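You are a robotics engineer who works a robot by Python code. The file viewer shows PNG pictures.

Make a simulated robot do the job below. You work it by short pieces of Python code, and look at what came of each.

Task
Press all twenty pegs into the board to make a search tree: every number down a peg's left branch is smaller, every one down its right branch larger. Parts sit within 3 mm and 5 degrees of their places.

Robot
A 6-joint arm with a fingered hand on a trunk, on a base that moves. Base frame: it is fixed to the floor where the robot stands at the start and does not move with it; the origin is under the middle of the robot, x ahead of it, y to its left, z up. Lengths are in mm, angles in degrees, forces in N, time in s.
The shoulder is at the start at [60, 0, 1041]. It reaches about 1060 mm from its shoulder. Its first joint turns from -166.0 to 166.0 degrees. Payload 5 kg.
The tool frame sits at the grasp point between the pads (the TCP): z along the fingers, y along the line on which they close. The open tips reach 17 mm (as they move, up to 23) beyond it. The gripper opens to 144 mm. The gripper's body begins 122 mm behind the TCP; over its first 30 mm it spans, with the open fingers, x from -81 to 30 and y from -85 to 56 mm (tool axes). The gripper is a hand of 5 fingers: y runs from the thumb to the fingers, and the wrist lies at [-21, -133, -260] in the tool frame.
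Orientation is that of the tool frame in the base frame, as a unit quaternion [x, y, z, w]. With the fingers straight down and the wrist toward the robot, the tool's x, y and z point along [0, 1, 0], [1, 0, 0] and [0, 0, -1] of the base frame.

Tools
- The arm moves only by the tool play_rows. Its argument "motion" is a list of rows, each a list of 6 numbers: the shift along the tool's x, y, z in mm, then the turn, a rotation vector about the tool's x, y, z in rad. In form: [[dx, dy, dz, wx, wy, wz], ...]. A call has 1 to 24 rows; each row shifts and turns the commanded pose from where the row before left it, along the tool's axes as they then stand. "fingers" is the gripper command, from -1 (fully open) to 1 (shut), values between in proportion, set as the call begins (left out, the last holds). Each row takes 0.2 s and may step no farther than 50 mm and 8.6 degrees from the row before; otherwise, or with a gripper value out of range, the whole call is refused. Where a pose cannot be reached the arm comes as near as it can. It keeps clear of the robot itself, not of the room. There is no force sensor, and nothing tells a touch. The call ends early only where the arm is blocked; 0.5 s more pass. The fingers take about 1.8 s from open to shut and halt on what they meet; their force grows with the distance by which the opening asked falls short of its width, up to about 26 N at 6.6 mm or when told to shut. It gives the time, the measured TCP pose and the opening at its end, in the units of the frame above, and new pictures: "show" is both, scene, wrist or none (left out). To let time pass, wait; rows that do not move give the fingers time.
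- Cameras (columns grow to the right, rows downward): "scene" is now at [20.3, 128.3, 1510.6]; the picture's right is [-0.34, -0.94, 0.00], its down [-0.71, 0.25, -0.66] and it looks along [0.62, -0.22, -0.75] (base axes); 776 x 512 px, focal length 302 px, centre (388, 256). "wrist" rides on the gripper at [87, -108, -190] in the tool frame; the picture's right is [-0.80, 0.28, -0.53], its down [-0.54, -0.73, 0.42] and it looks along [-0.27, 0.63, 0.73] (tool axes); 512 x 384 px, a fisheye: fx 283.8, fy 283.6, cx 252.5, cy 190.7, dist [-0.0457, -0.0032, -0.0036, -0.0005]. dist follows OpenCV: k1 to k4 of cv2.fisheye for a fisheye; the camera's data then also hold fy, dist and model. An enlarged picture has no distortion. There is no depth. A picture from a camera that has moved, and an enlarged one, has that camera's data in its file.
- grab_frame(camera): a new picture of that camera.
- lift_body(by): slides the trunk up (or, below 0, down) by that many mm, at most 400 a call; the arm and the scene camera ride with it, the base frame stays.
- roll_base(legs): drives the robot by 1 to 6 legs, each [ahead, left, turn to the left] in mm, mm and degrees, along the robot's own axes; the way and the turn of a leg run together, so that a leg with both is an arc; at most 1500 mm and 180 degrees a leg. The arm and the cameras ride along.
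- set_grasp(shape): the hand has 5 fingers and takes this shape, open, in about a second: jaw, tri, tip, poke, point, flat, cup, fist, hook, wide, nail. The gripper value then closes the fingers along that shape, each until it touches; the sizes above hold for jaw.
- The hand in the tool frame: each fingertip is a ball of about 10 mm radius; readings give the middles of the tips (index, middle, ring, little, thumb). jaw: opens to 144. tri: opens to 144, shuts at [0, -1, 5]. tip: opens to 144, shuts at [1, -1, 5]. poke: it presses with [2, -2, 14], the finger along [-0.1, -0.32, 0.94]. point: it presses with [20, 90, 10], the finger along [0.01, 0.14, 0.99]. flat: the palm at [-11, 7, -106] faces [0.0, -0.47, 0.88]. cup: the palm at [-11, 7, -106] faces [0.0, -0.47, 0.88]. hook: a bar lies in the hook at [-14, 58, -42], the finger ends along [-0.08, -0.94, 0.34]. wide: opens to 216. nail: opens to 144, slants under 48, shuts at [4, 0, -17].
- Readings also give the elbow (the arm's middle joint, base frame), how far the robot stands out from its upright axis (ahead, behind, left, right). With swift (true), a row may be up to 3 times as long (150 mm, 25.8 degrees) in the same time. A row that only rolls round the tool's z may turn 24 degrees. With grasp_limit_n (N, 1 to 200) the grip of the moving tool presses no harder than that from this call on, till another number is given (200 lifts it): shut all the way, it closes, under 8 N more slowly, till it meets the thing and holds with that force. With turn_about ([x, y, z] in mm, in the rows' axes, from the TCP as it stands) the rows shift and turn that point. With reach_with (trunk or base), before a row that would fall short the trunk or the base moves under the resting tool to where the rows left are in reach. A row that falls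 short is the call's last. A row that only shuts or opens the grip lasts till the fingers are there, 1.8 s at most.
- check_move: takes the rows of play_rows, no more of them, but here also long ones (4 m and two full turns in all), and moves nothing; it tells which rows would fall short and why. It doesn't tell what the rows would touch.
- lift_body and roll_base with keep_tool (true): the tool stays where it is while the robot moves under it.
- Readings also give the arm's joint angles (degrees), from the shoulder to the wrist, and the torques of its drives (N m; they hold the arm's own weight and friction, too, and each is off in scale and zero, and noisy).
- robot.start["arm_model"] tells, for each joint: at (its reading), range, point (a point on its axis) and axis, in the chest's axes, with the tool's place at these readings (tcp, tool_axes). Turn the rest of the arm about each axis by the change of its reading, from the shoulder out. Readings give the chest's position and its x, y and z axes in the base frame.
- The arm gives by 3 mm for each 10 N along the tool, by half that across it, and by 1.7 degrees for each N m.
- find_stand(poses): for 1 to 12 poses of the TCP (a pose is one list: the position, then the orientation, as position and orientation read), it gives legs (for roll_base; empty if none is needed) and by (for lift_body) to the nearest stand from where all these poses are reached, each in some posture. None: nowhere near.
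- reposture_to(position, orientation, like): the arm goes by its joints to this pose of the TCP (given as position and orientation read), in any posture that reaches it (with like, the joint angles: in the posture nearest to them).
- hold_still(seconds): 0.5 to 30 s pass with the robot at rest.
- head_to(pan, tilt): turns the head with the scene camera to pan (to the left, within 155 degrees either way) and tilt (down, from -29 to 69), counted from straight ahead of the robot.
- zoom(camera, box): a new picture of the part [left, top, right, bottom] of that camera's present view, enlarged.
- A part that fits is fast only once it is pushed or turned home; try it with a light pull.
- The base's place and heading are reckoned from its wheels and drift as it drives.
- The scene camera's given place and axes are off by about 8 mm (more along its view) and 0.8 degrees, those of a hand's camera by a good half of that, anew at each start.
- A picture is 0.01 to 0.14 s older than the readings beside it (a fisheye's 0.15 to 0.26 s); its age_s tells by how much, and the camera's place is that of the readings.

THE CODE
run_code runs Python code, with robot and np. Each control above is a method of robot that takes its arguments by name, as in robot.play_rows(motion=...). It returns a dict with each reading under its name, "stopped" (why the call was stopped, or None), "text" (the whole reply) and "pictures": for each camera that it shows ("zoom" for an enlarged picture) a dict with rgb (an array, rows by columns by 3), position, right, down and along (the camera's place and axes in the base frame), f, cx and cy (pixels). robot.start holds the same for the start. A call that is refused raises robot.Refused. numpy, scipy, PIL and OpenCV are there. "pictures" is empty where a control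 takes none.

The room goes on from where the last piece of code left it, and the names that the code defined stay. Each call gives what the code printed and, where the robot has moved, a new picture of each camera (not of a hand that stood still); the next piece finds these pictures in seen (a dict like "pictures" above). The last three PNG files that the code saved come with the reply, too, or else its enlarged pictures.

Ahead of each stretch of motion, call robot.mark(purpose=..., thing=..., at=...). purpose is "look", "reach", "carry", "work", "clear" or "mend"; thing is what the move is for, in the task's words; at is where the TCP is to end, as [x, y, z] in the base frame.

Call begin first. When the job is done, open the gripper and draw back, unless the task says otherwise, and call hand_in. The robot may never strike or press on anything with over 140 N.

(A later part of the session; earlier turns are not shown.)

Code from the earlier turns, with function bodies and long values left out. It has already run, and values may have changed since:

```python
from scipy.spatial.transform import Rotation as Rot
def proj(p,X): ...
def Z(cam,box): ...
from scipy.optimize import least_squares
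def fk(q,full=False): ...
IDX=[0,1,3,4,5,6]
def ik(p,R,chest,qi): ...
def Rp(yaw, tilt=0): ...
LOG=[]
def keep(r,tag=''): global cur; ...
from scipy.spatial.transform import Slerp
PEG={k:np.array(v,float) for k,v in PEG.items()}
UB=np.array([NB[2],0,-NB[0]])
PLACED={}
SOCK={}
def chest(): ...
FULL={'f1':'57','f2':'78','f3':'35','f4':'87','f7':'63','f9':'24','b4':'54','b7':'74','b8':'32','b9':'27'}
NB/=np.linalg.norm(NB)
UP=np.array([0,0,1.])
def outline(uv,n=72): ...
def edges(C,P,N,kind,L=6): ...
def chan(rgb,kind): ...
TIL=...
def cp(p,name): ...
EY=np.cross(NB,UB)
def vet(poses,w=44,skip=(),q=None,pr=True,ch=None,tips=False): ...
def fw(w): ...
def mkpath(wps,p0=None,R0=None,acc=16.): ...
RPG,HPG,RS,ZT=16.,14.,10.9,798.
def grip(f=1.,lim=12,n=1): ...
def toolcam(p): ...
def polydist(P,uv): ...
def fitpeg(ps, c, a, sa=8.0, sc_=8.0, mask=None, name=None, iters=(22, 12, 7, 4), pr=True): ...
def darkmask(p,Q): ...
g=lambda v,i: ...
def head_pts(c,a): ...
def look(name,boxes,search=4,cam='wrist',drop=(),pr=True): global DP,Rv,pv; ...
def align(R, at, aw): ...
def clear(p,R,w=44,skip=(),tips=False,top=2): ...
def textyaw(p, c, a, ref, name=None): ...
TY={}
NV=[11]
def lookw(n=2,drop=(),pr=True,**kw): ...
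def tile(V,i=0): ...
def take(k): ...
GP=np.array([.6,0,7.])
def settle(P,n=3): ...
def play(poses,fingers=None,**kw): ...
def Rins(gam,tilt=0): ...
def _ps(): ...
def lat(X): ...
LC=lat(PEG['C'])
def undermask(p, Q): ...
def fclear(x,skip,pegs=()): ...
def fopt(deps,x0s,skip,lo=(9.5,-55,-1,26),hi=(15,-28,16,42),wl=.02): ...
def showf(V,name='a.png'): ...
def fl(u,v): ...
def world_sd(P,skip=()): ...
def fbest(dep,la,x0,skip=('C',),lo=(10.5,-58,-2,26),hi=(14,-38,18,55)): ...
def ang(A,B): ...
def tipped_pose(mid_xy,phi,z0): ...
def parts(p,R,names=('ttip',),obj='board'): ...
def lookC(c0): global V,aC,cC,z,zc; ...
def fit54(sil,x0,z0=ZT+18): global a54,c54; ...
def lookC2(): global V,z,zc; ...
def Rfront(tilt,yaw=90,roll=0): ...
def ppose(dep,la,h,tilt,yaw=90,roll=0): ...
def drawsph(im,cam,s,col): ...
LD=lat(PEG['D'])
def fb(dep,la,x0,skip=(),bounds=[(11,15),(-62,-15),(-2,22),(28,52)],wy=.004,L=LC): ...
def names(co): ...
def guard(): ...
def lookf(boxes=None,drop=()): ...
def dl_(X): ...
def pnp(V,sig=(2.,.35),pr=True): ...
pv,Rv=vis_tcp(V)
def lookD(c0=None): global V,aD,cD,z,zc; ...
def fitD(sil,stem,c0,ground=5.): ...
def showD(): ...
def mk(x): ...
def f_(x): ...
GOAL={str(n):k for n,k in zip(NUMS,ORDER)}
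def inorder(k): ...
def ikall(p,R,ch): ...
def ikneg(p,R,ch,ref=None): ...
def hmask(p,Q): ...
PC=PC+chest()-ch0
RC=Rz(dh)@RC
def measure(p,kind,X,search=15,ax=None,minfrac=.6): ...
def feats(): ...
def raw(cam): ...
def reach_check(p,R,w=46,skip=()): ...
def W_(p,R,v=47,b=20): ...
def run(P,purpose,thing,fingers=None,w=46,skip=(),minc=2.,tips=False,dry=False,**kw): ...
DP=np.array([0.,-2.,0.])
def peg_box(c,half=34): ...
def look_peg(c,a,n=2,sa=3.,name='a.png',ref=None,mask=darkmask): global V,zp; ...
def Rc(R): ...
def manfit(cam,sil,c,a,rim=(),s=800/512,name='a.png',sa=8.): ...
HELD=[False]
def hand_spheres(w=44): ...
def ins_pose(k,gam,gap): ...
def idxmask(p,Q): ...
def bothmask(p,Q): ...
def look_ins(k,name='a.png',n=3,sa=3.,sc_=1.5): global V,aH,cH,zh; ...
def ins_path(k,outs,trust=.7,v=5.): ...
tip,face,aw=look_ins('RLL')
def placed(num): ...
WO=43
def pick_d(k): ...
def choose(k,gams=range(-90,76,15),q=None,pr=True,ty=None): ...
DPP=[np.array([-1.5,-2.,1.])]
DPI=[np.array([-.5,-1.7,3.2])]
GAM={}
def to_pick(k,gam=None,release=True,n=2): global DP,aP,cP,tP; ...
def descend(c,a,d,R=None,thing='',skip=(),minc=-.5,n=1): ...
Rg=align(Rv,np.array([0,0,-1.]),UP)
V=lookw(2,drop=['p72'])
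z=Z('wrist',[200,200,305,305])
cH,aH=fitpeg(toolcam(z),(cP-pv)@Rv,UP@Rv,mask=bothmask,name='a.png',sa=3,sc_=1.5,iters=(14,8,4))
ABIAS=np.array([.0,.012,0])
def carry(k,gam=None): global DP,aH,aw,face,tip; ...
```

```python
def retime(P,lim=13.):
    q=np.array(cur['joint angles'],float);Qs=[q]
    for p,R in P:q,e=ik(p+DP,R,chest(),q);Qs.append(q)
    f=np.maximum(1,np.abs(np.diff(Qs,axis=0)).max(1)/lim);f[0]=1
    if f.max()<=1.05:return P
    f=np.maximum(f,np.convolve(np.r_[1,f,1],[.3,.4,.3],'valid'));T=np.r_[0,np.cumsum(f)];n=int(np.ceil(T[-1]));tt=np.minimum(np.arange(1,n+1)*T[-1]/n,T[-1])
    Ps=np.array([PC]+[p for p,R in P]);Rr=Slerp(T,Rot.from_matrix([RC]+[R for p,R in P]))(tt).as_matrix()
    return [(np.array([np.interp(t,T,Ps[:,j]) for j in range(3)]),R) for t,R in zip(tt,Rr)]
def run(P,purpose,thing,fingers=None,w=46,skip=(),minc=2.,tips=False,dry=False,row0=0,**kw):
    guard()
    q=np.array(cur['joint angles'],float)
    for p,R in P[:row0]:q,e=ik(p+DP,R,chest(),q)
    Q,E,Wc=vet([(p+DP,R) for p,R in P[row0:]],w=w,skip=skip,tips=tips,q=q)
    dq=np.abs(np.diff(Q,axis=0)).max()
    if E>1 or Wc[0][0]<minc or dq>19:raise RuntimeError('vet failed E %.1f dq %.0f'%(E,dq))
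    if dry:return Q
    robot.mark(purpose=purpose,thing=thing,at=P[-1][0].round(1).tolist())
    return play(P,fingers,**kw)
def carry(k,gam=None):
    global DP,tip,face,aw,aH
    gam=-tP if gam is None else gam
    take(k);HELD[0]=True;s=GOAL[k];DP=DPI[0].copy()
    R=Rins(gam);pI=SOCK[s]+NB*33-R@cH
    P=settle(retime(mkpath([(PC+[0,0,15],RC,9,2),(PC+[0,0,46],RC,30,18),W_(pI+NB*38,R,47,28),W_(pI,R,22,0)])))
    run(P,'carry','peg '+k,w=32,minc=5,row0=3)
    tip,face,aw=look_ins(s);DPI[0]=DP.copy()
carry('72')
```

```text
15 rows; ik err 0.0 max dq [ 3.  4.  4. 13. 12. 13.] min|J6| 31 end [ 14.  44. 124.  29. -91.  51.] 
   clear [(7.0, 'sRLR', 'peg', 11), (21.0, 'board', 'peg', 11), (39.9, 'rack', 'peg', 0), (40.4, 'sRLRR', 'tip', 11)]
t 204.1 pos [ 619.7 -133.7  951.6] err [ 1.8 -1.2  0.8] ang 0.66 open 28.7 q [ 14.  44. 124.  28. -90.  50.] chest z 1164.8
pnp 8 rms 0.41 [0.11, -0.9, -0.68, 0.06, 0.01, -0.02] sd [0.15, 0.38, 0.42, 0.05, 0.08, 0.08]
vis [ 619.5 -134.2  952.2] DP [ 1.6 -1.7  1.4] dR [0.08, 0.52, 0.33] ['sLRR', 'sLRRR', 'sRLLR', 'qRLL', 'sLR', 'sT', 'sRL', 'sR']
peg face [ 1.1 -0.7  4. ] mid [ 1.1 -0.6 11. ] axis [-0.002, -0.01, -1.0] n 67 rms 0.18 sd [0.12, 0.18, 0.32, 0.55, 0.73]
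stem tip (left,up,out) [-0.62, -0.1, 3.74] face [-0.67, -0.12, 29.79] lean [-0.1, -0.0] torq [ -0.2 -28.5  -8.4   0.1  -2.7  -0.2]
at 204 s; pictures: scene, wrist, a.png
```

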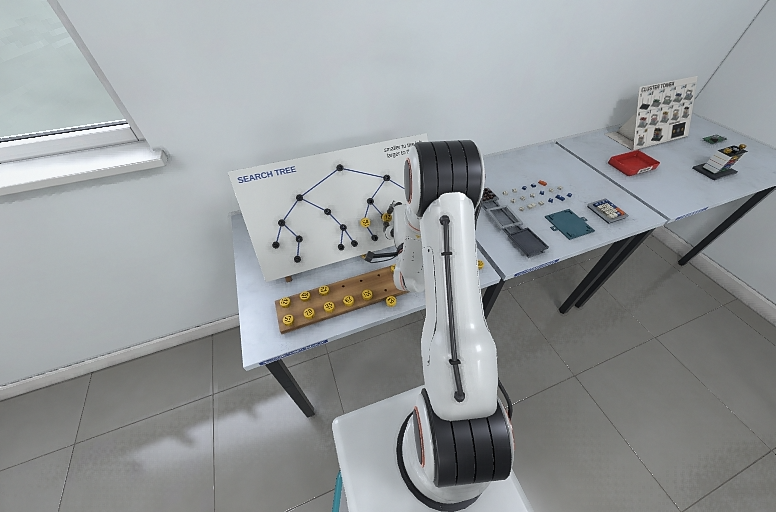

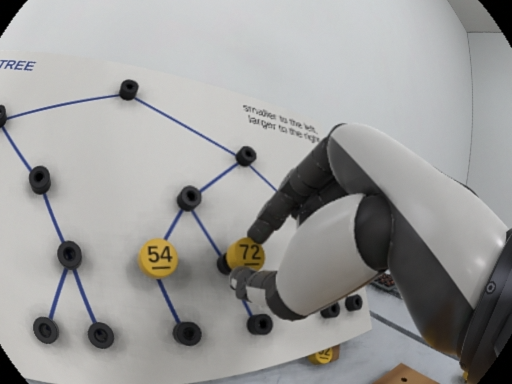

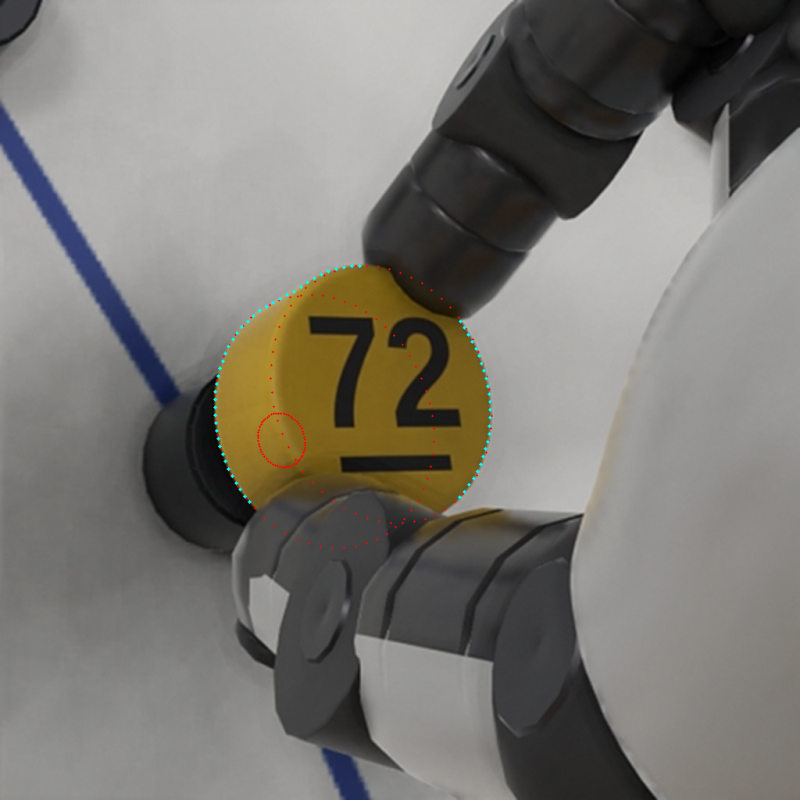

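```python
def ins_path(k,outs,trust=.8):
    at=aH-ABIAS;at=at*trust+np.array([0,0,-1.])*(1-trust);at/=np.linalg.norm(at)
    R=align(Rv,at,NB);tipT=cH-7*aH-19.05*at
    return [(SOCK[k]+NB*o-R@tipT-DP,Rc(R)) for o in outs]
def insert(k):
    global tip,face,aw
    s=GOAL[k];HELD[0]=False;e=np.hypot(*tip[:2]);o=tip[2]
    if e>6 or o<1.5 or np.abs(np.degrees(aw[:2])).max()>8:raise RuntimeError('odd hover')
    first=[min(o,4.5),2.2,0] if e>1.5 else [min(o,3.),0.3]
    if e>2.5:
        run(settle(ins_path(s,first+[-2.5,-5.])),'work','peg '+k,w=32,skip=[s]);tip,face,aw=look_ins(s)
        if tip[2]>-2 or np.hypot(*tip[:2])>1.5:raise RuntimeError('not in the hole')
        d0=DP@NB;p0=PC-(Rv@cH+pv-SOCK[s]-NB*face[2]);P=[(p0-NB*(tip[2]-d),RC) for d in(-8.5,-12,-15,-16.5)]
    else:
        d0=DP@NB;P=ins_path(s,first+[-3,-6.5,-10,-13,-15.3,-16.5])
    run(settle(P),'work','peg '+k,w=32,skip=[s],minc=0);tip,face,aw=look_ins(s);f1=face[2];d1=DP@NB
    print('press: give %.1f'%(d1-d0))
    if f1>15.2 or np.hypot(*face[:2])>1.5:raise RuntimeError('not home')
    back=d1-d0+1.2+4.2
    run(settle([(PC+NB*back*.55,RC),(PC+NB*back,RC)]),'work','peg '+k,w=32,skip=[s],minc=0);tip,face,aw=look_ins(s)
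    print('pull: give %.1f'%(DP@NB-d0),'face %.2f -> %.2f'%(f1,face[2]))
    if face[2]-f1>.7:raise RuntimeError('came out')
    try:print('text',np.round(textyaw(tile(V),SOCK[s]+NB*14.1,NB,UB)[0],1))
    except Exception as e:print(e)
    placed(k)
insert('72')
```

```text
11 rows; ik err 0.0 max dq [0. 0. 1. 1. 0. 0.] min|J6| 89 end [ 13.  47. 120.  28. -89.  50.] 
   clear [(8.6, 'board', 'tip', 7), (32.0, 'sRLRR', 'tip', 7), (34.6, 'sRLLR', 'tip', 7), (40.6, 'sRLL', 'tip', 0)]
t 206.4 pos [ 633.  -134.1  942.4] err [-1.6 -2.8  3. ] ang 0.48 open 29.1 q [ 14.  46. 121.  28. -89.  50.] chest z 1163.6
pnp 7 rms 0.34 [1.2, 0.69, -0.53, 0.23, -0.05, 0.01] sd [0.17, 0.35, 0.47, 0.05, 0.1, 0.07]
vis [ 632.9 -133.6  942.6] DP [-1.7 -2.3  3.2] dR [-0.01, -0.0, 0.26] ['sLRR', 'sLRRR', 'qRLL', 'sLR', 'sT', 'sRL', 'sR']
peg face [ 1.2 -0.6  3.3] mid [ 1.4 -0.5 10.3] axis [-0.029, -0.006, -1.0] n 65 rms 0.17 sd [0.13, 0.19, 0.33, 0.54, 0.7]
stem tip (left,up,out) [0.29, 0.18, -12.03] face [-0.44, -0.15, 14.01] lean [-1.6, -0.7] torq [ -0.1 -27.4  -8.8   0.2  -1.9  -0.3]
press: give 3.7
5 rows; ik err 0.0 max dq [0. 1. 1. 0. 0. 0.] min|J6| 89 end [ 14.  45. 122.  28. -90.  50.] 
   clear [(17.3, 'board', 'tip', 0), (33.6, 'sRLRR', 'tip', 0), (36.6, 'sRLLR', 'tip', 0)]
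t 207.5 pos [ 629.9 -133.   943. ] err [ 2.8 -1.5 -1.6] ang 0.52 open 28.6 q [ 14.  45. 122.  28. -89.  50.] chest z 1163.9
pnp 7 rms 0.37 [1.59, -0.7, 0.15, 0.06, -0.1, -0.09] sd [0.17, 0.36, 0.48, 0.05, 0.1, 0.07]
vis [ 629.9 -133.2  944.5] DP [ 2.8 -1.7 -0.1] dR [0.03, 0.21, 0.24] ['sLRR', 'sLRRR', 'qRLL', 'sLR', 'sT', 'sRL', 'sR']
peg face [ 1.2 -0.8  4.8] mid [ 1.4 -0.6 11.8] axis [-0.022, -0.022, -1.0] n 70 rms 0.34 sd [0.13, 0.19, 0.34, 0.58, 0.72]
stem tip (left,up,out) [0.52, 0.03, -9.96] face [0.15, -0.48, 16.08] lean [-0.8, -1.1] torq [  1.  -30.4  -7.4   0.3  -3.1  -0.1]
pull: give -1.8 face 14.01 -> 16.08
Traceback (most recent call last):
  File "code176", line 26, in <module>
    insert('72')
    ~~~~~~^^^^^^
  File "code176", line 22, in insert
    if face[2]-f1>.7:raise RuntimeError('came out')
                     ^^^^^^^^^^^^^^^^^^^^^^^^^^^^^^
RuntimeError: came out
at 208 s; pictures: scene, wrist, a.png
```

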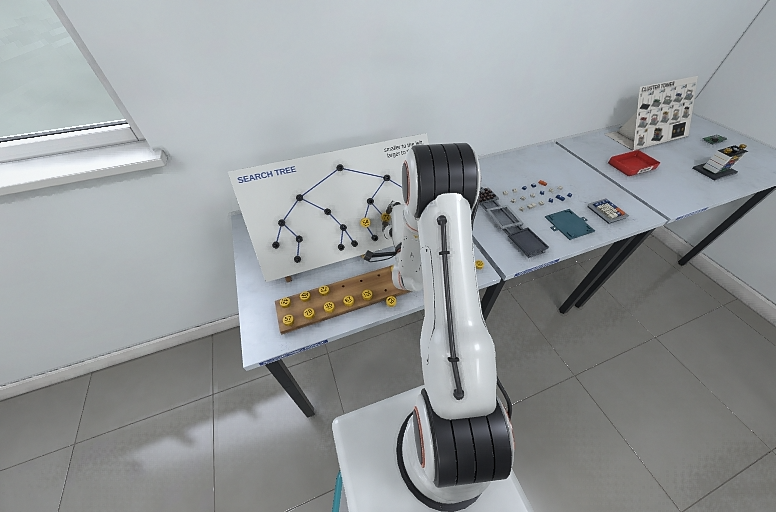

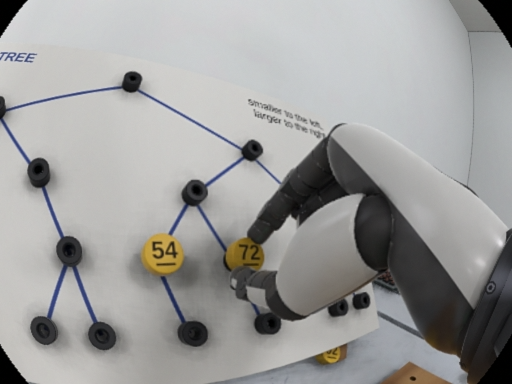

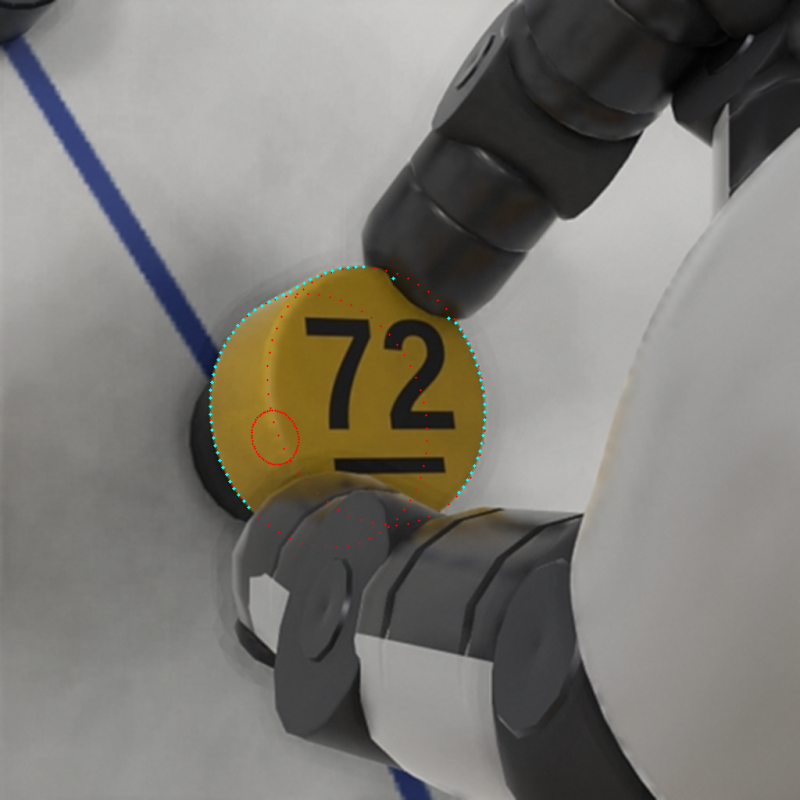

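```python
s='RLR'
run(settle([(PC-NB*d,RC) for d in(4,7.5,10.5,12.3)]),'work','peg 72',w=32,skip=[s],minc=0);tip,face,aw=look_ins(s);print(DP@NB)
run(settle([(PC+NB*d,RC) for d in(4,7.5)]),'work','peg 72',w=32,skip=[s],minc=0);tip,face,aw=look_ins(s);print(DP@NB)
```

```text
7 rows; ik err 0.0 max dq [0. 1. 1. 1. 0. 0.] min|J6| 89 end [ 13.  47. 120.  29. -89.  49.] 
   clear [(3.5, 'board', 'tip', 3), (31.1, 'sRLRR', 'tip', 3), (32.0, 'sRLLR', 'tIP', 3)]
t 209.0 pos [ 633.5 -132.8  942.3] err [-3.7 -1.6  4.7] ang 0.43 open 29.4 q [ 13.  46. 121.  28. -89.  50.] chest z 1163.8
pnp 7 rms 0.33 [1.63, 0.6, 0.27, 0.12, -0.11, 0.01] sd [0.17, 0.35, 0.47, 0.05, 0.1, 0.07]
vis [ 633.  -133.1  942.7] DP [-4.2 -2.   5.2] dR [0.01, 0.12, 0.26] ['sLRR', 'sLRRR', 'qRLL', 'sLR', 'sT', 'sRL', 'sR']
peg face [ 1.2 -0.7  3.5] mid [ 1.2 -0.6 10.5] axis [-0.011, -0.018, -1.0] n 65 rms 0.19 sd [0.13, 0.18, 0.32, 0.56, 0.74]
stem tip (left,up,out) [0.19, 0.17, -12.26] face [0.01, -0.14, 13.79] lean [-0.4, -0.7] torq [ -0.6 -27.8 -10.2  -0.1  -1.9  -0.3]
6.470436555968685
5 rows; ik err 0.0 max dq [0. 0. 1. 1. 0. 0.] min|J6| 89 end [ 13.  45. 122.  28. -89.  50.] 
   clear [(16.3, 'board', 'tip', 0), (33.7, 'sRLRR', 'tip', 0), (36.2, 'sRLLR', 'tip', 0)]
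t 210.3 pos [ 631.  -131.6  941.7] err [-0.  -0.2 -0.2] ang 0.52 open 29.1 q [ 13.  46. 121.  28. -89.  50.] chest z 1163.5
pnp 7 rms 0.36 [1.54, -0.09, -0.36, 0.08, -0.07, -0.03] sd [0.17, 0.36, 0.47, 0.05, 0.1, 0.07]
vis [ 631.8 -132.4  943.4] DP [ 0.8 -1.   1.6] dR [0.06, 0.29, 0.19] ['sLRR', 'sLRRR', 'qRLL', 'sLR', 'sT', 'sRL', 'sR']
peg face [ 0.8 -0.6  4.4] mid [ 0.9 -0.4 11.4] axis [-0.008, -0.024, -1.0] n 66 rms 0.19 sd [0.13, 0.19, 0.33, 0.58, 0.75]
stem tip (left,up,out) [0.43, 0.07, -11.89] face [0.41, -0.28, 14.16] lean [-0.0, -0.8] torq [  0.2 -27.9  -8.2   0.1  -2.6  -0.1]
0.29236795409854915
at 210 s; pictures: scene, wrist, a.png
```

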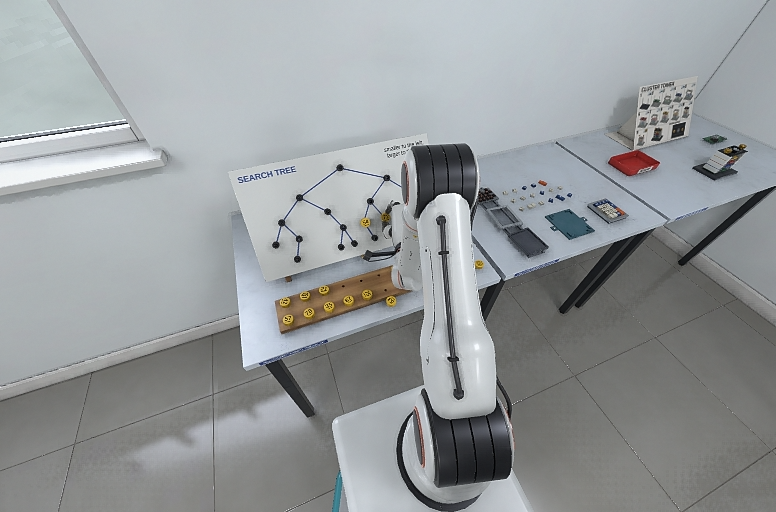

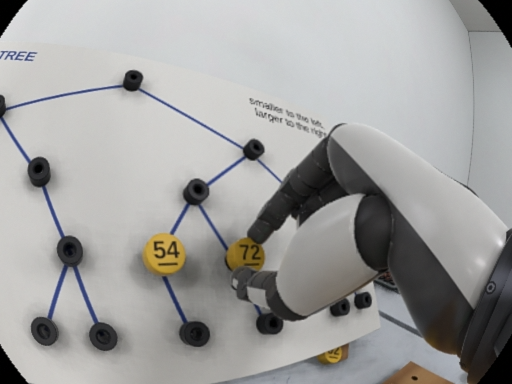

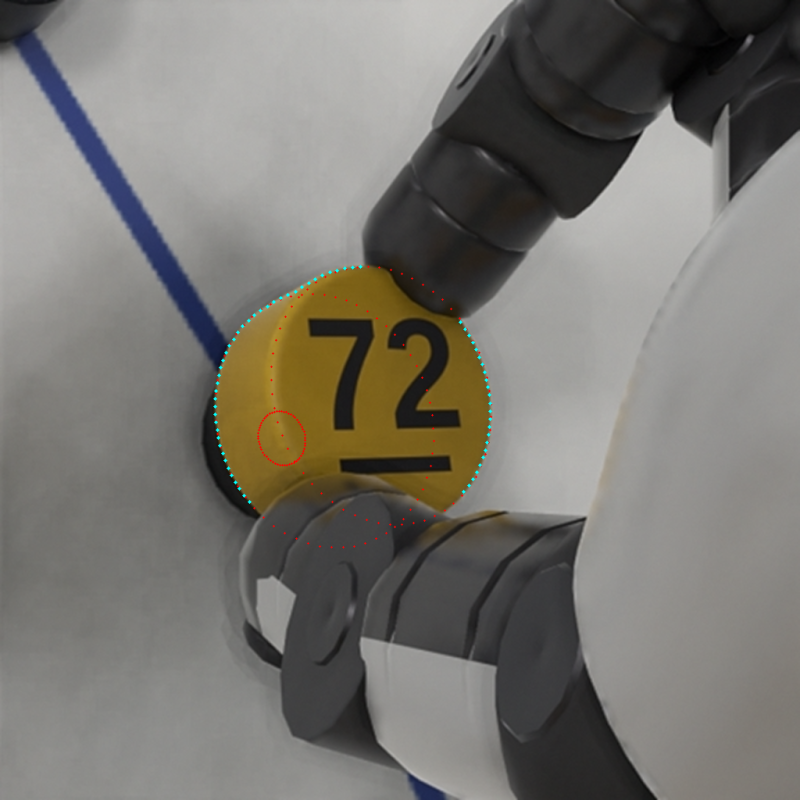

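```python
for d in(2,2):
    run(settle([(PC+NB*d,RC)]),'work','peg 72',w=32,skip=[s],minc=0);tip,face,aw=look_ins(s);print('DP.NB',DP@NB,'reading',(np.array(cur['position'])-PC)@NB)
    if face[2]>15:break
```

```text
4 rows; ik err 0.0 max dq [0. 0. 0. 1. 1. 0.] min|J6| 89 end [ 13.  46. 122.  28. -89.  50.] 
   clear [(15.6, 'board', 'tip', 0), (33.9, 'sRLRR', 'tip', 0), (35.4, 'sRLLR', 'tip', 0)]
t 211.1 pos [ 629.6 -131.7  944. ] err [ 0.2 -0.3  1. ] ang 0.62 open 28.2 q [ 13.  45. 122.  28. -89.  50.] chest z 1163.5
pnp 7 rms 0.34 [1.75, 0.9, 0.31, 0.04, -0.19, -0.09] sd [0.17, 0.36, 0.47, 0.05, 0.1, 0.07]
vis [ 630.5 -132.4  943.7] DP [ 1.1 -0.9  0.7] dR [0.06, 0.33, 0.21] ['sLRR', 'sLRRR', 'qRLL', 'sLR', 'sT', 'sRL', 'sR']
peg face [ 0.8 -0.8  5.3] mid [ 1.  -0.4 12.3] axis [-0.017, -0.056, -0.998] n 71 rms 0.38 sd [0.12, 0.18, 0.32, 0.63, 0.78]
stem tip (left,up,out) [0.43, 0.19, -11.52] face [0.61, -0.96, 14.5] lean [0.4, -2.5] torq [  0.5 -29.6  -7.3   0.1  -2.8  -0.1]
DP.NB -0.499810098270263 reading 0.4089098137631484
4 rows; ik err 0.0 max dq [0. 0. 0. 1. 1. 0.] min|J6| 89 end [ 13.  45. 122.  28. -90.  50.] 
   clear [(16.8, 'board', 'tip', 0), (33.9, 'sRLRR', 'tip', 0), (35.4, 'sRLLR', 'tip', 0)]
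t 212.4 pos [ 626.6 -132.8  947.7] err [-1.2 -1.3  3.5] ang 0.30 open 21.3 q [ 14.  45. 122.  28. -89.  50.] chest z 1165.2
pnp 8 rms 0.36 [0.98, -0.11, -1.24, 0.14, -0.13, -0.12] sd [0.15, 0.37, 0.41, 0.05, 0.08, 0.07]
vis [ 626.3 -133.9  948.9] DP [-1.5 -2.5  4.8] dR [0.01, 0.14, 0.09] ['sLRR', 'sLRRR', 'sRLLR', 'qRLL', 'sLR', 'sT', 'sRL', 'sR']
peg face [ 1.8 -2.5 10.6] mid [ 2.  -2.7 17.6] axis [-0.024, 0.034, -0.999] n 55 rms 0.31 sd [0.27, 0.43, 0.81, 0.79, 1.17]
stem tip (left,up,out) [1.98, -0.84, -10.27] face [0.92, -0.14, 15.74] lean [-2.3, 1.5] torq [ -1.9 -26.6  -7.5  -0.7  -2.2  -0.2]
DP.NB 4.004072227673132 reading 3.018219050845078
at 212 s; pictures: scene, wrist, a.png
```

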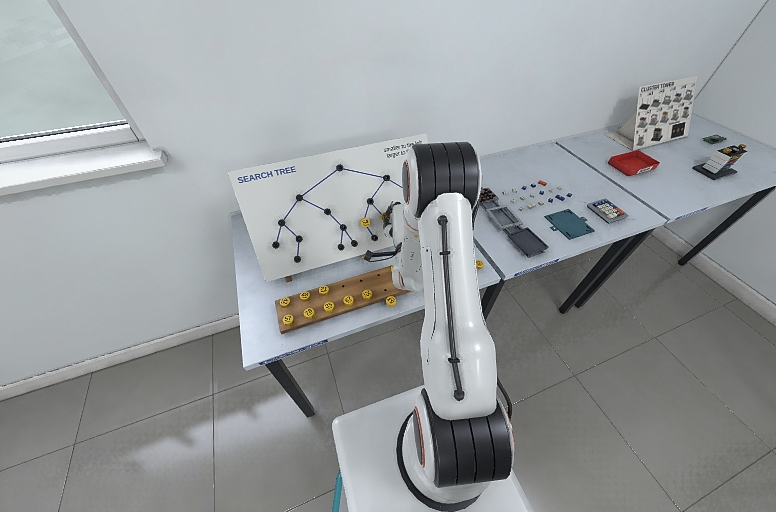

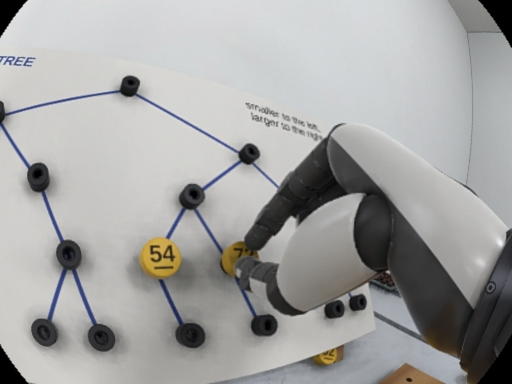

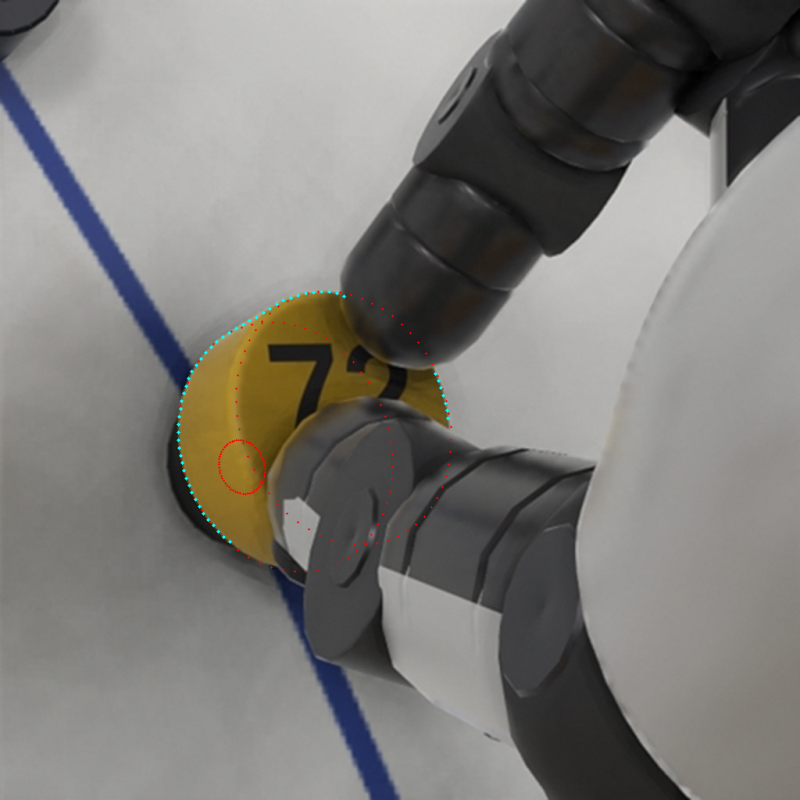

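```python
def seat(s,p=None,mask=None,name=None):
    # height of a peg's face over its socket, with the peg held to the socket's axis
    p=tile(V) if p is None else p;C=chan(p['rgb'],'p');o=14.1;mask=darkmask if mask is None else mask
    for L in(16,8,4):
        c=SOCK[s]+NB*o;sc=p['f']/((c-p['position'])@p['along']);P,N=outline(proj(p,head_pts(c,NB)),110);off,ok=edges(C,P,N,'p',max(3,L*sc/6));Q=P+off[:,None]*N
        ok&=~mask(p,Q+3*N);Q=Q[ok]
        def f(x):return np.r_[polydist(Q,proj(p,head_pts(SOCK[s]+NB*x[0]+EY*x[1]+UB*x[2],NB)))/sc/.15,x[1:]/.12]
        r=least_squares(f,[o,0,0],loss='cauchy');o=r.x[0]
    print('seat',s,'face out %.2f'%o,r.x[1:].round(2).tolist(),'n',len(Q),'rms %.2f'%np.sqrt(np.mean(r.fun**2)));return o
seat('RLR',mask=lambda p,Q:darkmask(p,Q)&(Q[:,0]>200))
for nm_ in list(TIL)[-7:-1]:seat('RLR',g(nm_,0),lambda p,Q:bothmask(p,Q))
z=Z('wrist',[130,228,192,288]);seat('RLL',cp(z,V['name']),lambda p,Q:np.zeros(len(Q),bool))
```

```text
seat RLR face out 14.00 [0.25, 0.17] n 62 rms 0.41
seat RLR face out 15.65 [-0.03, -0.28] n 13 rms 2.37
seat RLR face out 13.70 [-0.4, 0.03] n 65 rms 0.60
seat RLR face out 15.70 [0.04, -0.22] n 69 rms 0.52
seat RLR face out 13.69 [0.01, -0.03] n 66 rms 0.27
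seat RLR face out 13.95 [0.29, -0.11] n 66 rms 0.41
seat RLR face out 14.33 [0.34, -0.43] n 68 rms 0.77
seat RLL face out 14.99 [0.02, -0.08] n 107 rms 0.71
at 212 s; pictures: 524_zoom.png
```

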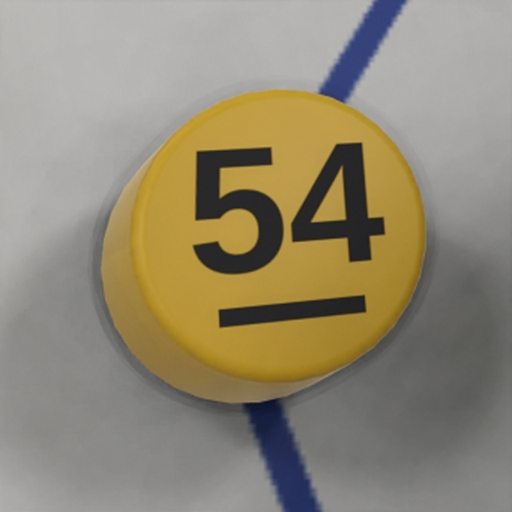

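```python
placed('72')
sav=dict(PLACED)
for n in '75 87 63 45 53 32 24 27 35 21 78'.split():PLACED[GOAL[n]]=n
sk=['37','92']+'75 87 63 45 53 32 24 27 35 21 78'.split()
for la,yaw in((LC-60,90),(LC-60,78),(LD+35,90),(LD+3,56)):
    for tilt in(45,60):
        p,R=ppose(-3,la,12.5,tilt,yaw);print(round(la-LC),yaw,tilt,clear(p,R,43,sk,top=6,tips=True))
PLACED.clear();PLACED.update(sav)
def axial_force():
    # force on the peg along the board's normal (positive: pressing), from the two wrist drives against their values at the hover
    q=np.array(cur['joint angles'],float);J=[]
    for i in(4,5):
        dq=np.zeros(7);dq[i]=.1;J.append((fk(q+dq)[:3,3]-fk(q)[:3,3])@NB/np.radians(.1)/1000)
    J=np.array(J);dt=np.array(cur['joint torques'])[[4,5]]-TQ0[[4,5]];return -float(J@dt/(J@J))
for t_,r_ in LOG[-12:]:print(r_['time_s'],r_['joint torques'][4:6])
```

```text
-60 90 45 [(-1.7, 'board', 'tIP'), (0.9, 'table', 'tip'), (5.1, 'sLRRR', 'ring'), (31.9, 'sLRRL', 'ring'), (32.6, 'sRLLR', 'tIP'), (33.3, 'sLRR', 'little')]
-60 90 60 [(0.6, 'board', 'tip'), (0.9, 'table', 'tip'), (8.7, 'rack', 'cam'), (14.3, '74', 'thumb'), (20.1, 'sLRRR', 'ring'), (40.5, 'sRLLR', 'tIP')]
-60 78 45 [(-6.6, 'board', 'iDIP'), (-0.3, 'sLRRR', 'ring'), (0.9, 'table', 'tip'), (27.5, 'sLRRL', 'ring'), (30.1, 'sLRR', 'little'), (31.1, 'rack', 'thumb')]
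-60 78 60 [(-1.6, 'board', 'iDIP'), (0.9, 'table', 'tip'), (13.5, 'sLRRR', 'ring'), (15.5, 'rack', 'thumb'), (21.4, '74', 'thumb'), (33.0, 'sLRRL', 'ring')]
-243 90 45 [(-1.7, 'board', 'tIP'), (0.9, 'table', 'tip'), (5.0, 'foot', 'tIP'), (18.8, 'sRLRR', 'ring'), (29.5, 'sRRRL', 'ring'), (37.2, 'rack', 'thumb')]
-243 90 60 [(0.6, 'board', 'tip'), (0.9, 'table', 'tip'), (6.3, 'foot', 'thumb'), (8.7, 'rack', 'cam'), (30.9, 'sRLRR', 'ring'), (33.2, '83', 'cam')]
-275 56 45 [(-14.1, 'board', 'idx'), (-1.6, 'foot', 'tip'), (0.9, 'table', 'tip'), (10.9, 'sRRRL', 'ring'), (16.2, 'sRLRR', 'idx'), (24.4, 'rack', 'thumb')]
-275 56 60 [(-11.5, 'board', 'idx'), (-1.5, 'foot', 'tip'), (0.9, 'table', 'tip'), (11.1, 'rack', 'thumb'), (26.8, 'sRRRL', 'ring'), (27.0, 'sRLRR', 'mid')]
191.6 [-1.07, -1.43]
193.1 [-1.18, -0.9]
197.1 [-0.97, -1.24]
198.6 [-0.84, -1.4]
200.3 [-0.78, -1.44]
204.1 [0.1, -2.73]
206.4 [0.18, -1.94]
207.5 [0.34, -3.12]
209.0 [-0.11, -1.86]
210.3 [0.09, -2.62]
211.1 [0.09, -2.75]
212.4 [-0.68, -2.18]
at 212 s; pictures: none, as the robot has not moved
```

```python
def pick_d(k):return 2.3 if k in FULL.values() else 6.
def pick(k):
    global cH,aH,cP
    if np.linalg.norm((cP-PEG[k])[:2])>4 or abs(cP[2]-PEG[k][2])>2:raise RuntimeError('peg not as expected')
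    c=cP+(Rv@np.array([-.36,.47,.81]))*(PEG[k][2]-cP[2])/(Rv@np.array([-.36,.47,.81]))[2]
    Rg=align(Rv,np.array([0,0,-1.]),UP)
    descend(c,UP,pick_d(k),Rg,'peg '+k,[k])
    r=grip(1.,14)
    if not 24<r['opening']<34:raise RuntimeError('grip')
    z=Z('wrist',[200,200,305,305]);cH,aH=fitpeg(toolcam(z),GP-[0,0,pick_d(k)],np.array([0,0,-1.]),mask=bothmask,name='b.png',sa=2,sc_=1.5,iters=(14,8,4))
    if np.linalg.norm(cH-GP+[0,0,pick_d(k)])>4.5 or -aH[2]<.99:raise RuntimeError('held pose')
def carry(k,gam=None):
    global DP,tip,face,aw,aH,TQ0
    gam=-tP if gam is None else gam
    if abs(gam-GAM[k])>25:raise RuntimeError('text')
    take(k);HELD[0]=True;s=GOAL[k];DP=DPI[0].copy()
    R=Rins(gam);pI=SOCK[s]+NB*34-R@cH
    P=settle(retime(mkpath([(PC+[0,0,15],RC,9,2),(PC+[0,0,46],RC,30,18),W_(pI+NB*38,R,47,28),W_(pI,R,22,0)])))
    run(P,'carry','peg '+k,w=32,minc=5,row0=3)
    tip,face,aw=look_ins(s);DPI[0]=.5*(DP+DPI[0]);TQ0=np.array(cur['joint torques'])
def insert(k):
    global tip,face,aw
    s=GOAL[k];HELD[0]=False;e=np.hypot(*tip[:2]);o=tip[2]
    if e>6.5 or o<1.5 or np.abs(np.degrees(aw[:2])).max()>8:raise RuntimeError('odd hover')
    first=[min(o,4.5),2.2,0] if e>1.5 else [min(o,3.5),0.3]
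    if e>2.8:
        run(settle(ins_path(s,first+[-2.5,-5.])),'work','peg '+k,w=32,skip=[s]);tip,face,aw=look_ins(s)
        if tip[2]>-2 or np.hypot(*tip[:2])>1.5:raise RuntimeError('not in the hole')
        p0=PC-(Rv@cH+pv-SOCK[s]-NB*face[2]);P=[(p0-NB*(tip[2]-d),RC) for d in(-8.5,-12,-15,-17,-18)]
    else:P=ins_path(s,first+[-3,-6.5,-10,-13.5,-16.3,-18])
    run(settle(P),'work','peg '+k,w=32,skip=[s],minc=-1);tip,face,aw=look_ins(s);f1=seat(s,mask=bothmask);print('press force %.1f'%axial_force())
    if f1>14.9 or np.hypot(*face[:2])>1.5:raise RuntimeError('not home')
    pull(k,f1)
def pull(k,f1,back=7.2):
    global tip,face,aw
    s=GOAL[k]
    run(settle([(PC+NB*back*.55,RC),(PC+NB*back,RC)]),'work','peg '+k,w=32,skip=[s],minc=-1);F=axial_force();print('force %.1f'%F)
    if F>-1.:
        run(settle([(PC+NB*min(2.5,(F+2.5)*.6),RC)]),'work','peg '+k,w=32,skip=[s],minc=-1);F=axial_force();print('force %.1f'%F)
    tip,face,aw=look_ins(s);f2=seat(s,mask=bothmask)
    if f2>14.8:raise RuntimeError('came out')
    try:print('text',np.round(textyaw(tile(V),SOCK[s]+NB*14.1,NB,UB)[0],1))
    except Exception as e:print(e)
    placed(k)
def to_pick(k,gam=None,release=True,n=2):
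    global DP,cP,aP,tP
    gam=choose(k,pr=False) if gam is None else gam;GAM[k]=gam
    R=Rp(TY[k]+gam,0);ph=PEG[k]+[0,0,24-pick_d(k)]-R@GP;DP=DPP[0].copy()
    W=[(PC+NB*34,RC,30,22)]*release+[W_(ph+[0,0,40],R,47,30),W_(ph,R,25,0)]
    P=settle(retime(mkpath(W)))
    if release:
        cur_s=[s for s in PLACED][-1]
        run(P,'reach','peg '+k,w=WO,dry=True,skip=[cur_s],minc=5)
        robot.mark(purpose='clear',thing='peg '+PLACED[cur_s],at=(PC+NB*34).round(1).tolist())
        keep(robot.play_rows(motion=[[0,0,0,0,0,0]],fingers=fw(WO)))
        robot.mark(purpose='reach',thing='peg '+k,at=P[-1][0].round(1).tolist());play(P)
    else:run(P,'reach','peg '+k,w=WO,fingers=fw(WO),minc=5)
    cP,aP,tP=look_peg(PEG[k],UP,n=n,sa=1.,name='c.png');DPP[0]=.5*(DP+DPP[0])
    print('peg moved',(cP-PEG[k]).round(1),'gam',gam)
def cycle(k,gam=None):
    to_pick(k,gam);pick(k);carry(k);insert(k);print('DONE',k,len(PLACED))
cycle('75',0)
```

```text
17 rows; ik err 0.0 max dq [ 5.  5.  5. 13. 10. 11.] min|J6| 46 end [-16.  27. 125. 129. -49. -32.] 
   clear [(14.7, '75', 'tip', 13), (17.7, '87', 'tip', 13), (32.8, 'rack', 'idx', 13), (33.6, 'board', 'tip', 0)]
t 218.2 pos [424.7   5.3 860.5] err [-0.4 -0.9  3.3] ang 0.62 open 44.0 q [-16.  26. 125. 130. -48. -33.] chest z 1164.8
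pnp 11 rms 0.20 [0.39, 0.95, 1.06, -0.09, -0.16, -0.08] sd [0.32, 0.16, 0.34, 0.04, 0.07, 0.02]
vis [423.9   5.  861.6] DP [-1.3 -1.3  4.4] dR [0.09, 0.45, 0.22] ['p75', 'sRLLR', 'sRLRR', 'sRRRL', 'sRRRR', 'hb10', 'p74', 'p32', 'p27', 'hb4', 'p35', 'p87']
peg face [426.2   6.4 832.4] mid [426.2   6.4 825.4] axis [-0.001, -0.001, 1.0] n 101 rms 0.41 sd [0.04, 0.13, 0.23, 0.4, 0.61]
text vs tool y [  8.6 -14.5  15.5]
peg moved [-0.   1.3  0.6] gam 0
5 rows; ik err 0.0 max dq [0. 1. 0. 2. 0. 3.] min|J6| 47 end [-16.  30. 125. 125. -47. -27.] 
   clear [(7.1, '87', 'tip', 3), (9.1, 'rack', 'idx', 3), (27.1, 'table', 'idx', 3)]
t 219.7 pos [427.    6.5 834. ] err [ 0.1 -0.5  1.9] ang 0.59 open 44.0 q [-16.  30. 125. 125. -47. -28.] chest z 1164.8
t 220.4 open 29.2 tips [-0.3, 26.5, 6.1] [0.1, -24.9, 3.5] err [-0.1 -1.   2.3] None
peg face [ 0.1 -0.7  3.7] mid [ 0.2 -0.8 10.7] axis [-0.006, 0.015, -1.0] n 66 rms 0.22 sd [0.13, 0.19, 0.34, 0.53, 0.68]
19 rows; ik err 0.0 max dq [ 5.  3.  6. 13.  5.  6.] min|J6| 46 end [ 26.  38. 106. -21. -75.  32.] 
   clear [(8.0, 'sR', 'peg', 15), (22.0, 'board', 'peg', 15), (42.5, 'rack', 'peg', 0), (48.6, '87', 'tip', 0)]
t 225.8 pos [ 690.4 -165.8 1060.9] err [ 0.6 -0.3  2.2] ang 0.72 open 24.5 q [ 26.  37. 107. -22. -74.  32.] chest z 1164.6
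pnp 5 rms 0.13 [1.01, -0.19, -0.15, 0.03, -0.02, -0.02] sd [0.34, 0.48, 0.84, 0.04, 0.21, 0.08]
vis [ 691.7 -167.4 1060.8] DP [ 1.8 -1.9  2.1] dR [0.06, 0.65, 0.15] ['qRLL', 'qRLR', 'sL', 'sLR', 'sRR']
peg face [-0.1  0.4  3.7] mid [-0.2  0.4 10.7] axis [0.009, 0.01, -1.0] n 62 rms 0.18 sd [0.13, 0.19, 0.34, 0.54, 0.75]
stem tip (left,up,out) [-0.25, 1.34, 8.14] face [-0.04, 1.82, 34.18] lean [0.5, 1.0] torq [ -0.2 -31.6 -12.1   1.5  -2.3  -0.1]
11 rows; ik err 0.0 max dq [0. 2. 1. 1. 2. 0.] min|J6| 74 end [ 25.  42. 103. -20. -75.  32.] 
   clear [(6.4, 'board', 'tip', 7), (53.1, 'sRR', 'tIP', 7), (67.1, 'sRL', 'tip', 7)]
t 228.1 pos [ 706.6 -165.  1046.8] err [-3.6 -0.2  4.6] ang 0.37 open 24.1 q [ 25.  41. 103. -21. -75.  32.] chest z 1163.4
pnp 4 rms 0.13 [0.58, 0.07, -0.14, 0.05, -0.03, -0.13] sd [0.35, 0.44, 1.02, 0.05, 0.27, 0.08]
vis [ 707.2 -166.8 1046.8] DP [-3.  -2.   4.5] dR [0.2, 0.15, -0.09] ['sRL', 'qRLR', 'sRR', 'sLR']
peg face [-0.   1.1  3.2] mid [-0.1  1.1 10.2] axis [0.012, 0.003, -1.0] n 64 rms 0.39 sd [0.13, 0.19, 0.33, 0.54, 0.78]
stem tip (left,up,out) [0.05, 0.02, -12.1] face [0.27, -0.1, 13.95] lean [0.5, -0.3] torq [ -2.7 -27.2 -10.6   0.7  -1.1  -0.1]
seat R face out 13.92 [0.19, -0.05] n 64 rms 0.52
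press force 12.1
5 rows; ik err 0.0 max dq [0. 0. 1. 0. 0. 0.] min|J6| 75 end [ 26.  40. 104. -21. -75.  32.] 
   clear [(15.7, 'board', 'tip', 0), (56.5, 'sRR', 'tip', 0), (67.9, 'sRL', 'tip', 0)]
t 229.2 pos [ 707.1 -165.9 1046.5] err [ 2.8 -0.9  0.1] ang 0.39 open 23.3 q [ 26.  41. 104. -21. -75.  32.] chest z 1163.8
force 0.9
4 rows; ik err 0.0 max dq [0. 1. 1. 0. 1. 0.] min|J6| 75 end [ 26.  40. 105. -21. -75.  32.] 
   clear [(21.0, 'board', 'tip', 0), (57.8, 'sRR', 'tip', 0), (69.0, 'sRL', 'tip', 0)]
t 230.1 pos [ 705.1 -165.6 1046.6] err [ 2.4 -0.6 -0.9] ang 0.39 open 22.8 q [ 26.  40. 104. -21. -75.  32.] chest z 1163.8
force -3.1
pnp 3 rms 0.04 [0.66, 0.19, 0.11, 0.08, -0.05, 0.01] sd [0.35, 0.7, 1.04, 0.06, 0.28, 0.12]
vis [ 705.1 -165.9 1047.5] DP [ 2.4 -0.9 -0.1] dR [0.22, 0.31, -0.14] ['qRLR', 'sRR', 'sLR']
peg face [-0.   1.3  4.4] mid [-0.4  1.3 11.4] axis [0.054, 0.008, -0.999] n 63 rms 0.44 sd [0.13, 0.18, 0.32, 0.55, 0.87]
stem tip (left,up,out) [-0.07, -0.25, -11.18] face [1.24, -0.46, 14.84] lean [2.9, -0.5] torq [ -0.  -32.5 -10.7   0.7  -2.7   0.2]
seat R face out 15.00 [0.54, -0.18] n 59 rms 0.77
Traceback (most recent call last):
  File "code181", line 62, in <module>
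    cycle('75',0)
    ~~~~~^^^^^^^^
  File "code181", line 61, in cycle
    to_pick(k,gam);pick(k);carry(k);insert(k);print('DONE',k,len(PLACED))
                                    ~~~~~~^^^
  File "code181", line 33, in insert
    pull(k,f1)
    ~~~~^^^^^^
  File "code181", line 41, in pull
    if f2>14.8:raise RuntimeError('came out')
               ^^^^^^^^^^^^^^^^^^^^^^^^^^^^^^
RuntimeError: came out
at 230 s; pictures: scene, wrist, c.png, b.png, a.png
```

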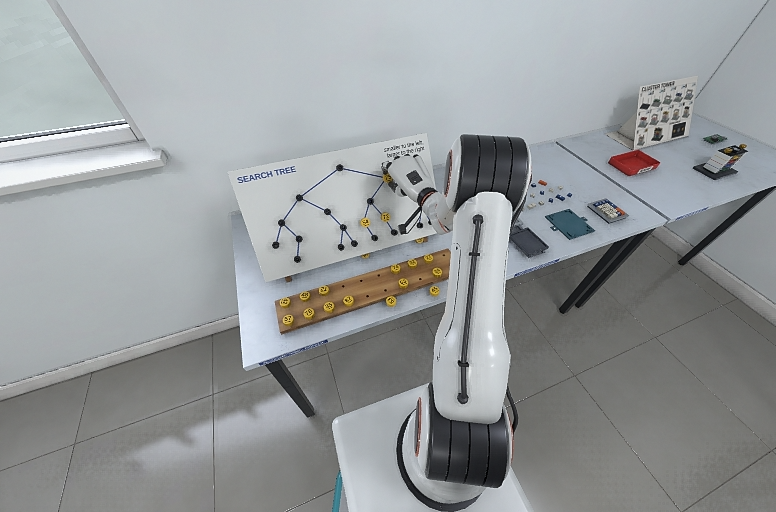

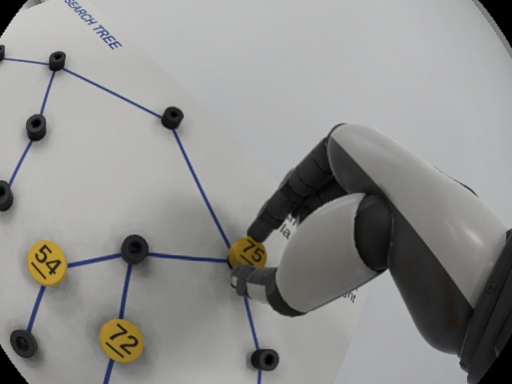

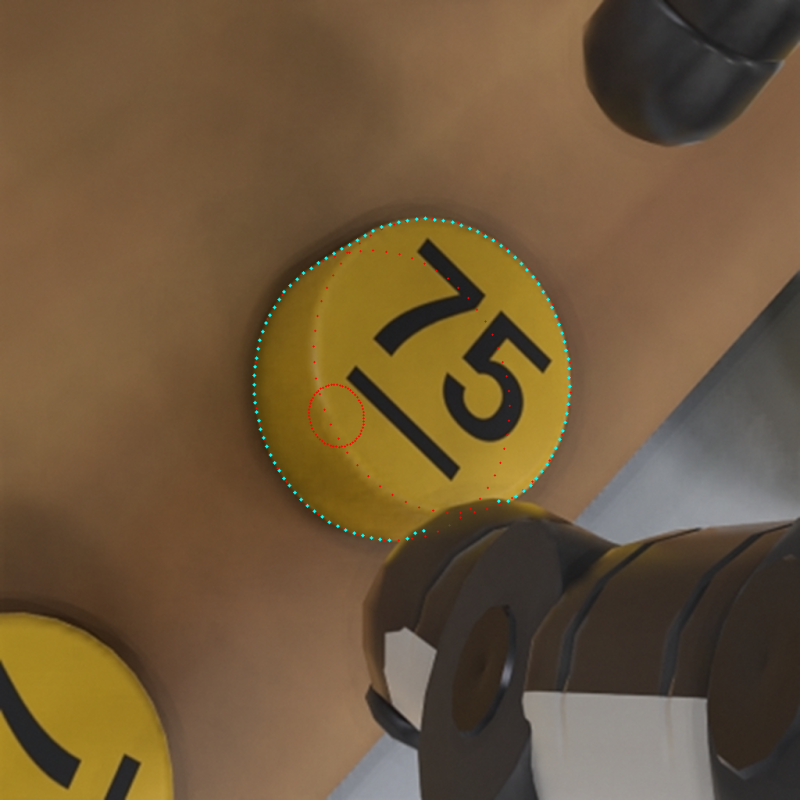

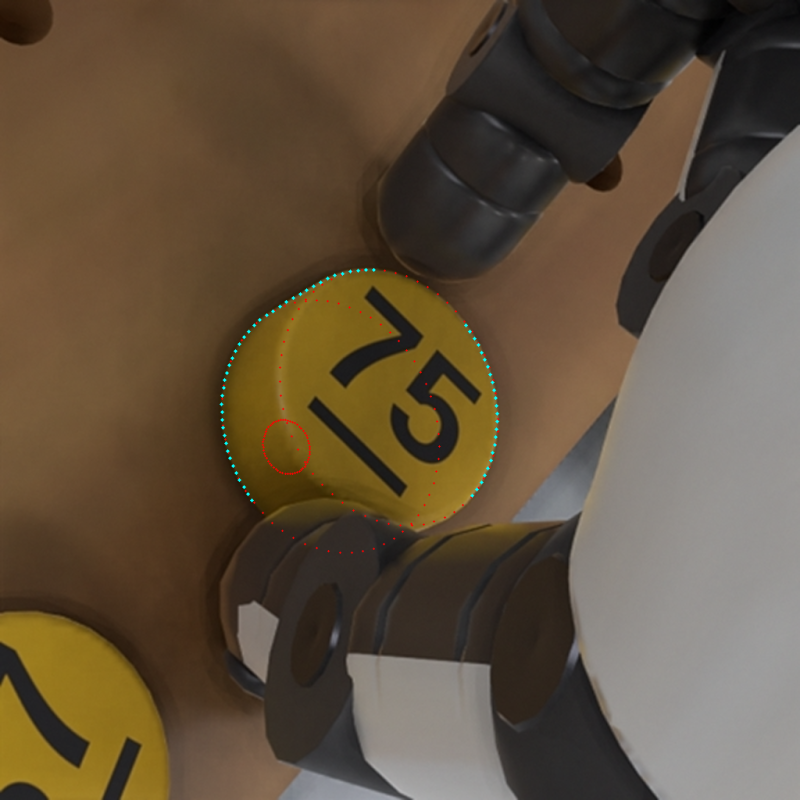

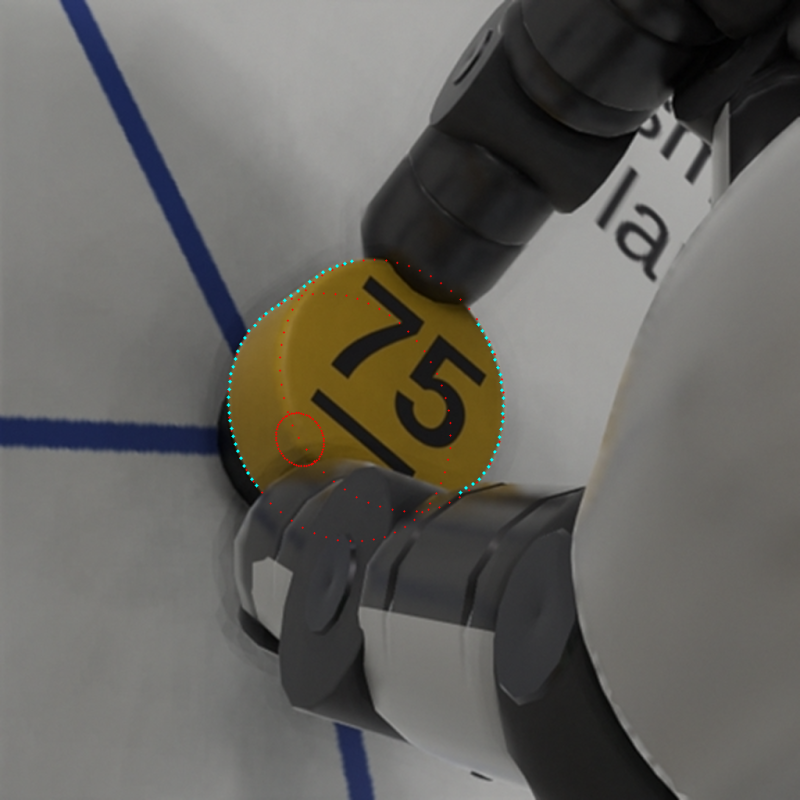

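```python
NV[0]+=1;V=look('W%d'%NV[0],[[200,200,305,305],[10,30,110,160],[125,85,215,160],[0,215,170,384],[225,320,305,384]])
print(cur['fingertips'][0],cur['fingertips'][4])
m_=lambda p,Q:darkmask(p,Q)|bothmask(p,Q)
seat('R',mask=m_);c,a=fitpeg([tile(V)],SOCK['R']+NB*14.5,NB,mask=m_,name='a.png',sa=3,sc_=1.5,iters=(10,6,4));B=np.array([EY,UB,NB]);print(B@(c-SOCK['R']),np.degrees(B@a)[:2])
for t_,r_ in LOG[-9:]:print(r_['time_s'],r_['opening'],r_['fingertips'][0],r_['fingertips'][4],np.array(r_['joint torques'])[IDX])
```

```text
pnp 11 rms 0.53 [0.7, 0.31, 0.54, 0.07, 0.05, -0.01] sd [0.13, 0.2, 0.24, 0.03, 0.06, 0.03]
vis [ 705.1 -165.9 1047.5] DP [ 2.5 -0.9 -0. ] dR [0.21, 0.41, -0.15] ['sL', 'sLR', 'sT', 'sLRRR', 'sRL', 'sRLLR', 'sRLRR', 'sRRRL', 'qRLL', 'qRLR', 'sRR']
[0.9, 23.1, 6.0] [-0.1, -22.4, 3.8]
seat R face out 14.42 [0.58, -0.01] n 42 rms 0.81
peg face [ 709.8 -165.5 1046.1] mid [ 715.5 -165.6 1042.1] axis [-0.82, 0.018, 0.572] n 44 rms 0.29 sd [0.51, 0.1, 0.08, 1.2, 0.6]
[ 1.2 -0.2 14.6] [ 2.7 -0. ]
212.4 21.3 [2.3, 12.8, 2.8] [0.2, -14.4, 1.9] [ -1.9 -26.6  -7.5  -0.7  -2.2  -0.2]
214.1 44.1 [0.2, 31.8, 6.2] [-0.5, -33.3, 4.1] [ -0.2 -28.5  -8.1  -0.   -2.8  -0.1]
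218.2 44.0 [0.2, 31.8, 6.2] [-0.5, -33.3, 4.1] [  0.  -23.   -8.8  -1.1  -1.5  -0.1]
219.7 44.0 [0.2, 31.8, 6.2] [-0.5, -33.3, 4.1] [ -0.3 -23.4  -7.1  -0.9  -1.5  -0.1]
220.4 29.2 [-0.3, 26.5, 6.1] [0.1, -24.9, 3.5] [ -1.1 -22.1  -7.8  -0.8  -1.3  -0.1]
225.8 24.5 [-0.6, 22.4, 6.4] [-0.4, -23.8, 3.6] [ -0.2 -31.6 -12.1   1.5  -2.3  -0.1]
228.1 24.1 [1.0, 21.3, 4.5] [-0.1, -22.4, 3.8] [ -2.7 -27.2 -10.7   0.7  -1.1  -0.1]
229.2 23.3 [0.9, 23.1, 6.0] [-0.1, -22.4, 3.8] [ -0.7 -31.  -11.    0.8  -2.3   0.2]
230.1 22.8 [0.9, 23.1, 6.0] [-0.1, -22.4, 3.8] [ -0.  -32.5 -10.7   0.7  -2.7   0.2]
at 230 s; pictures: a.png
```

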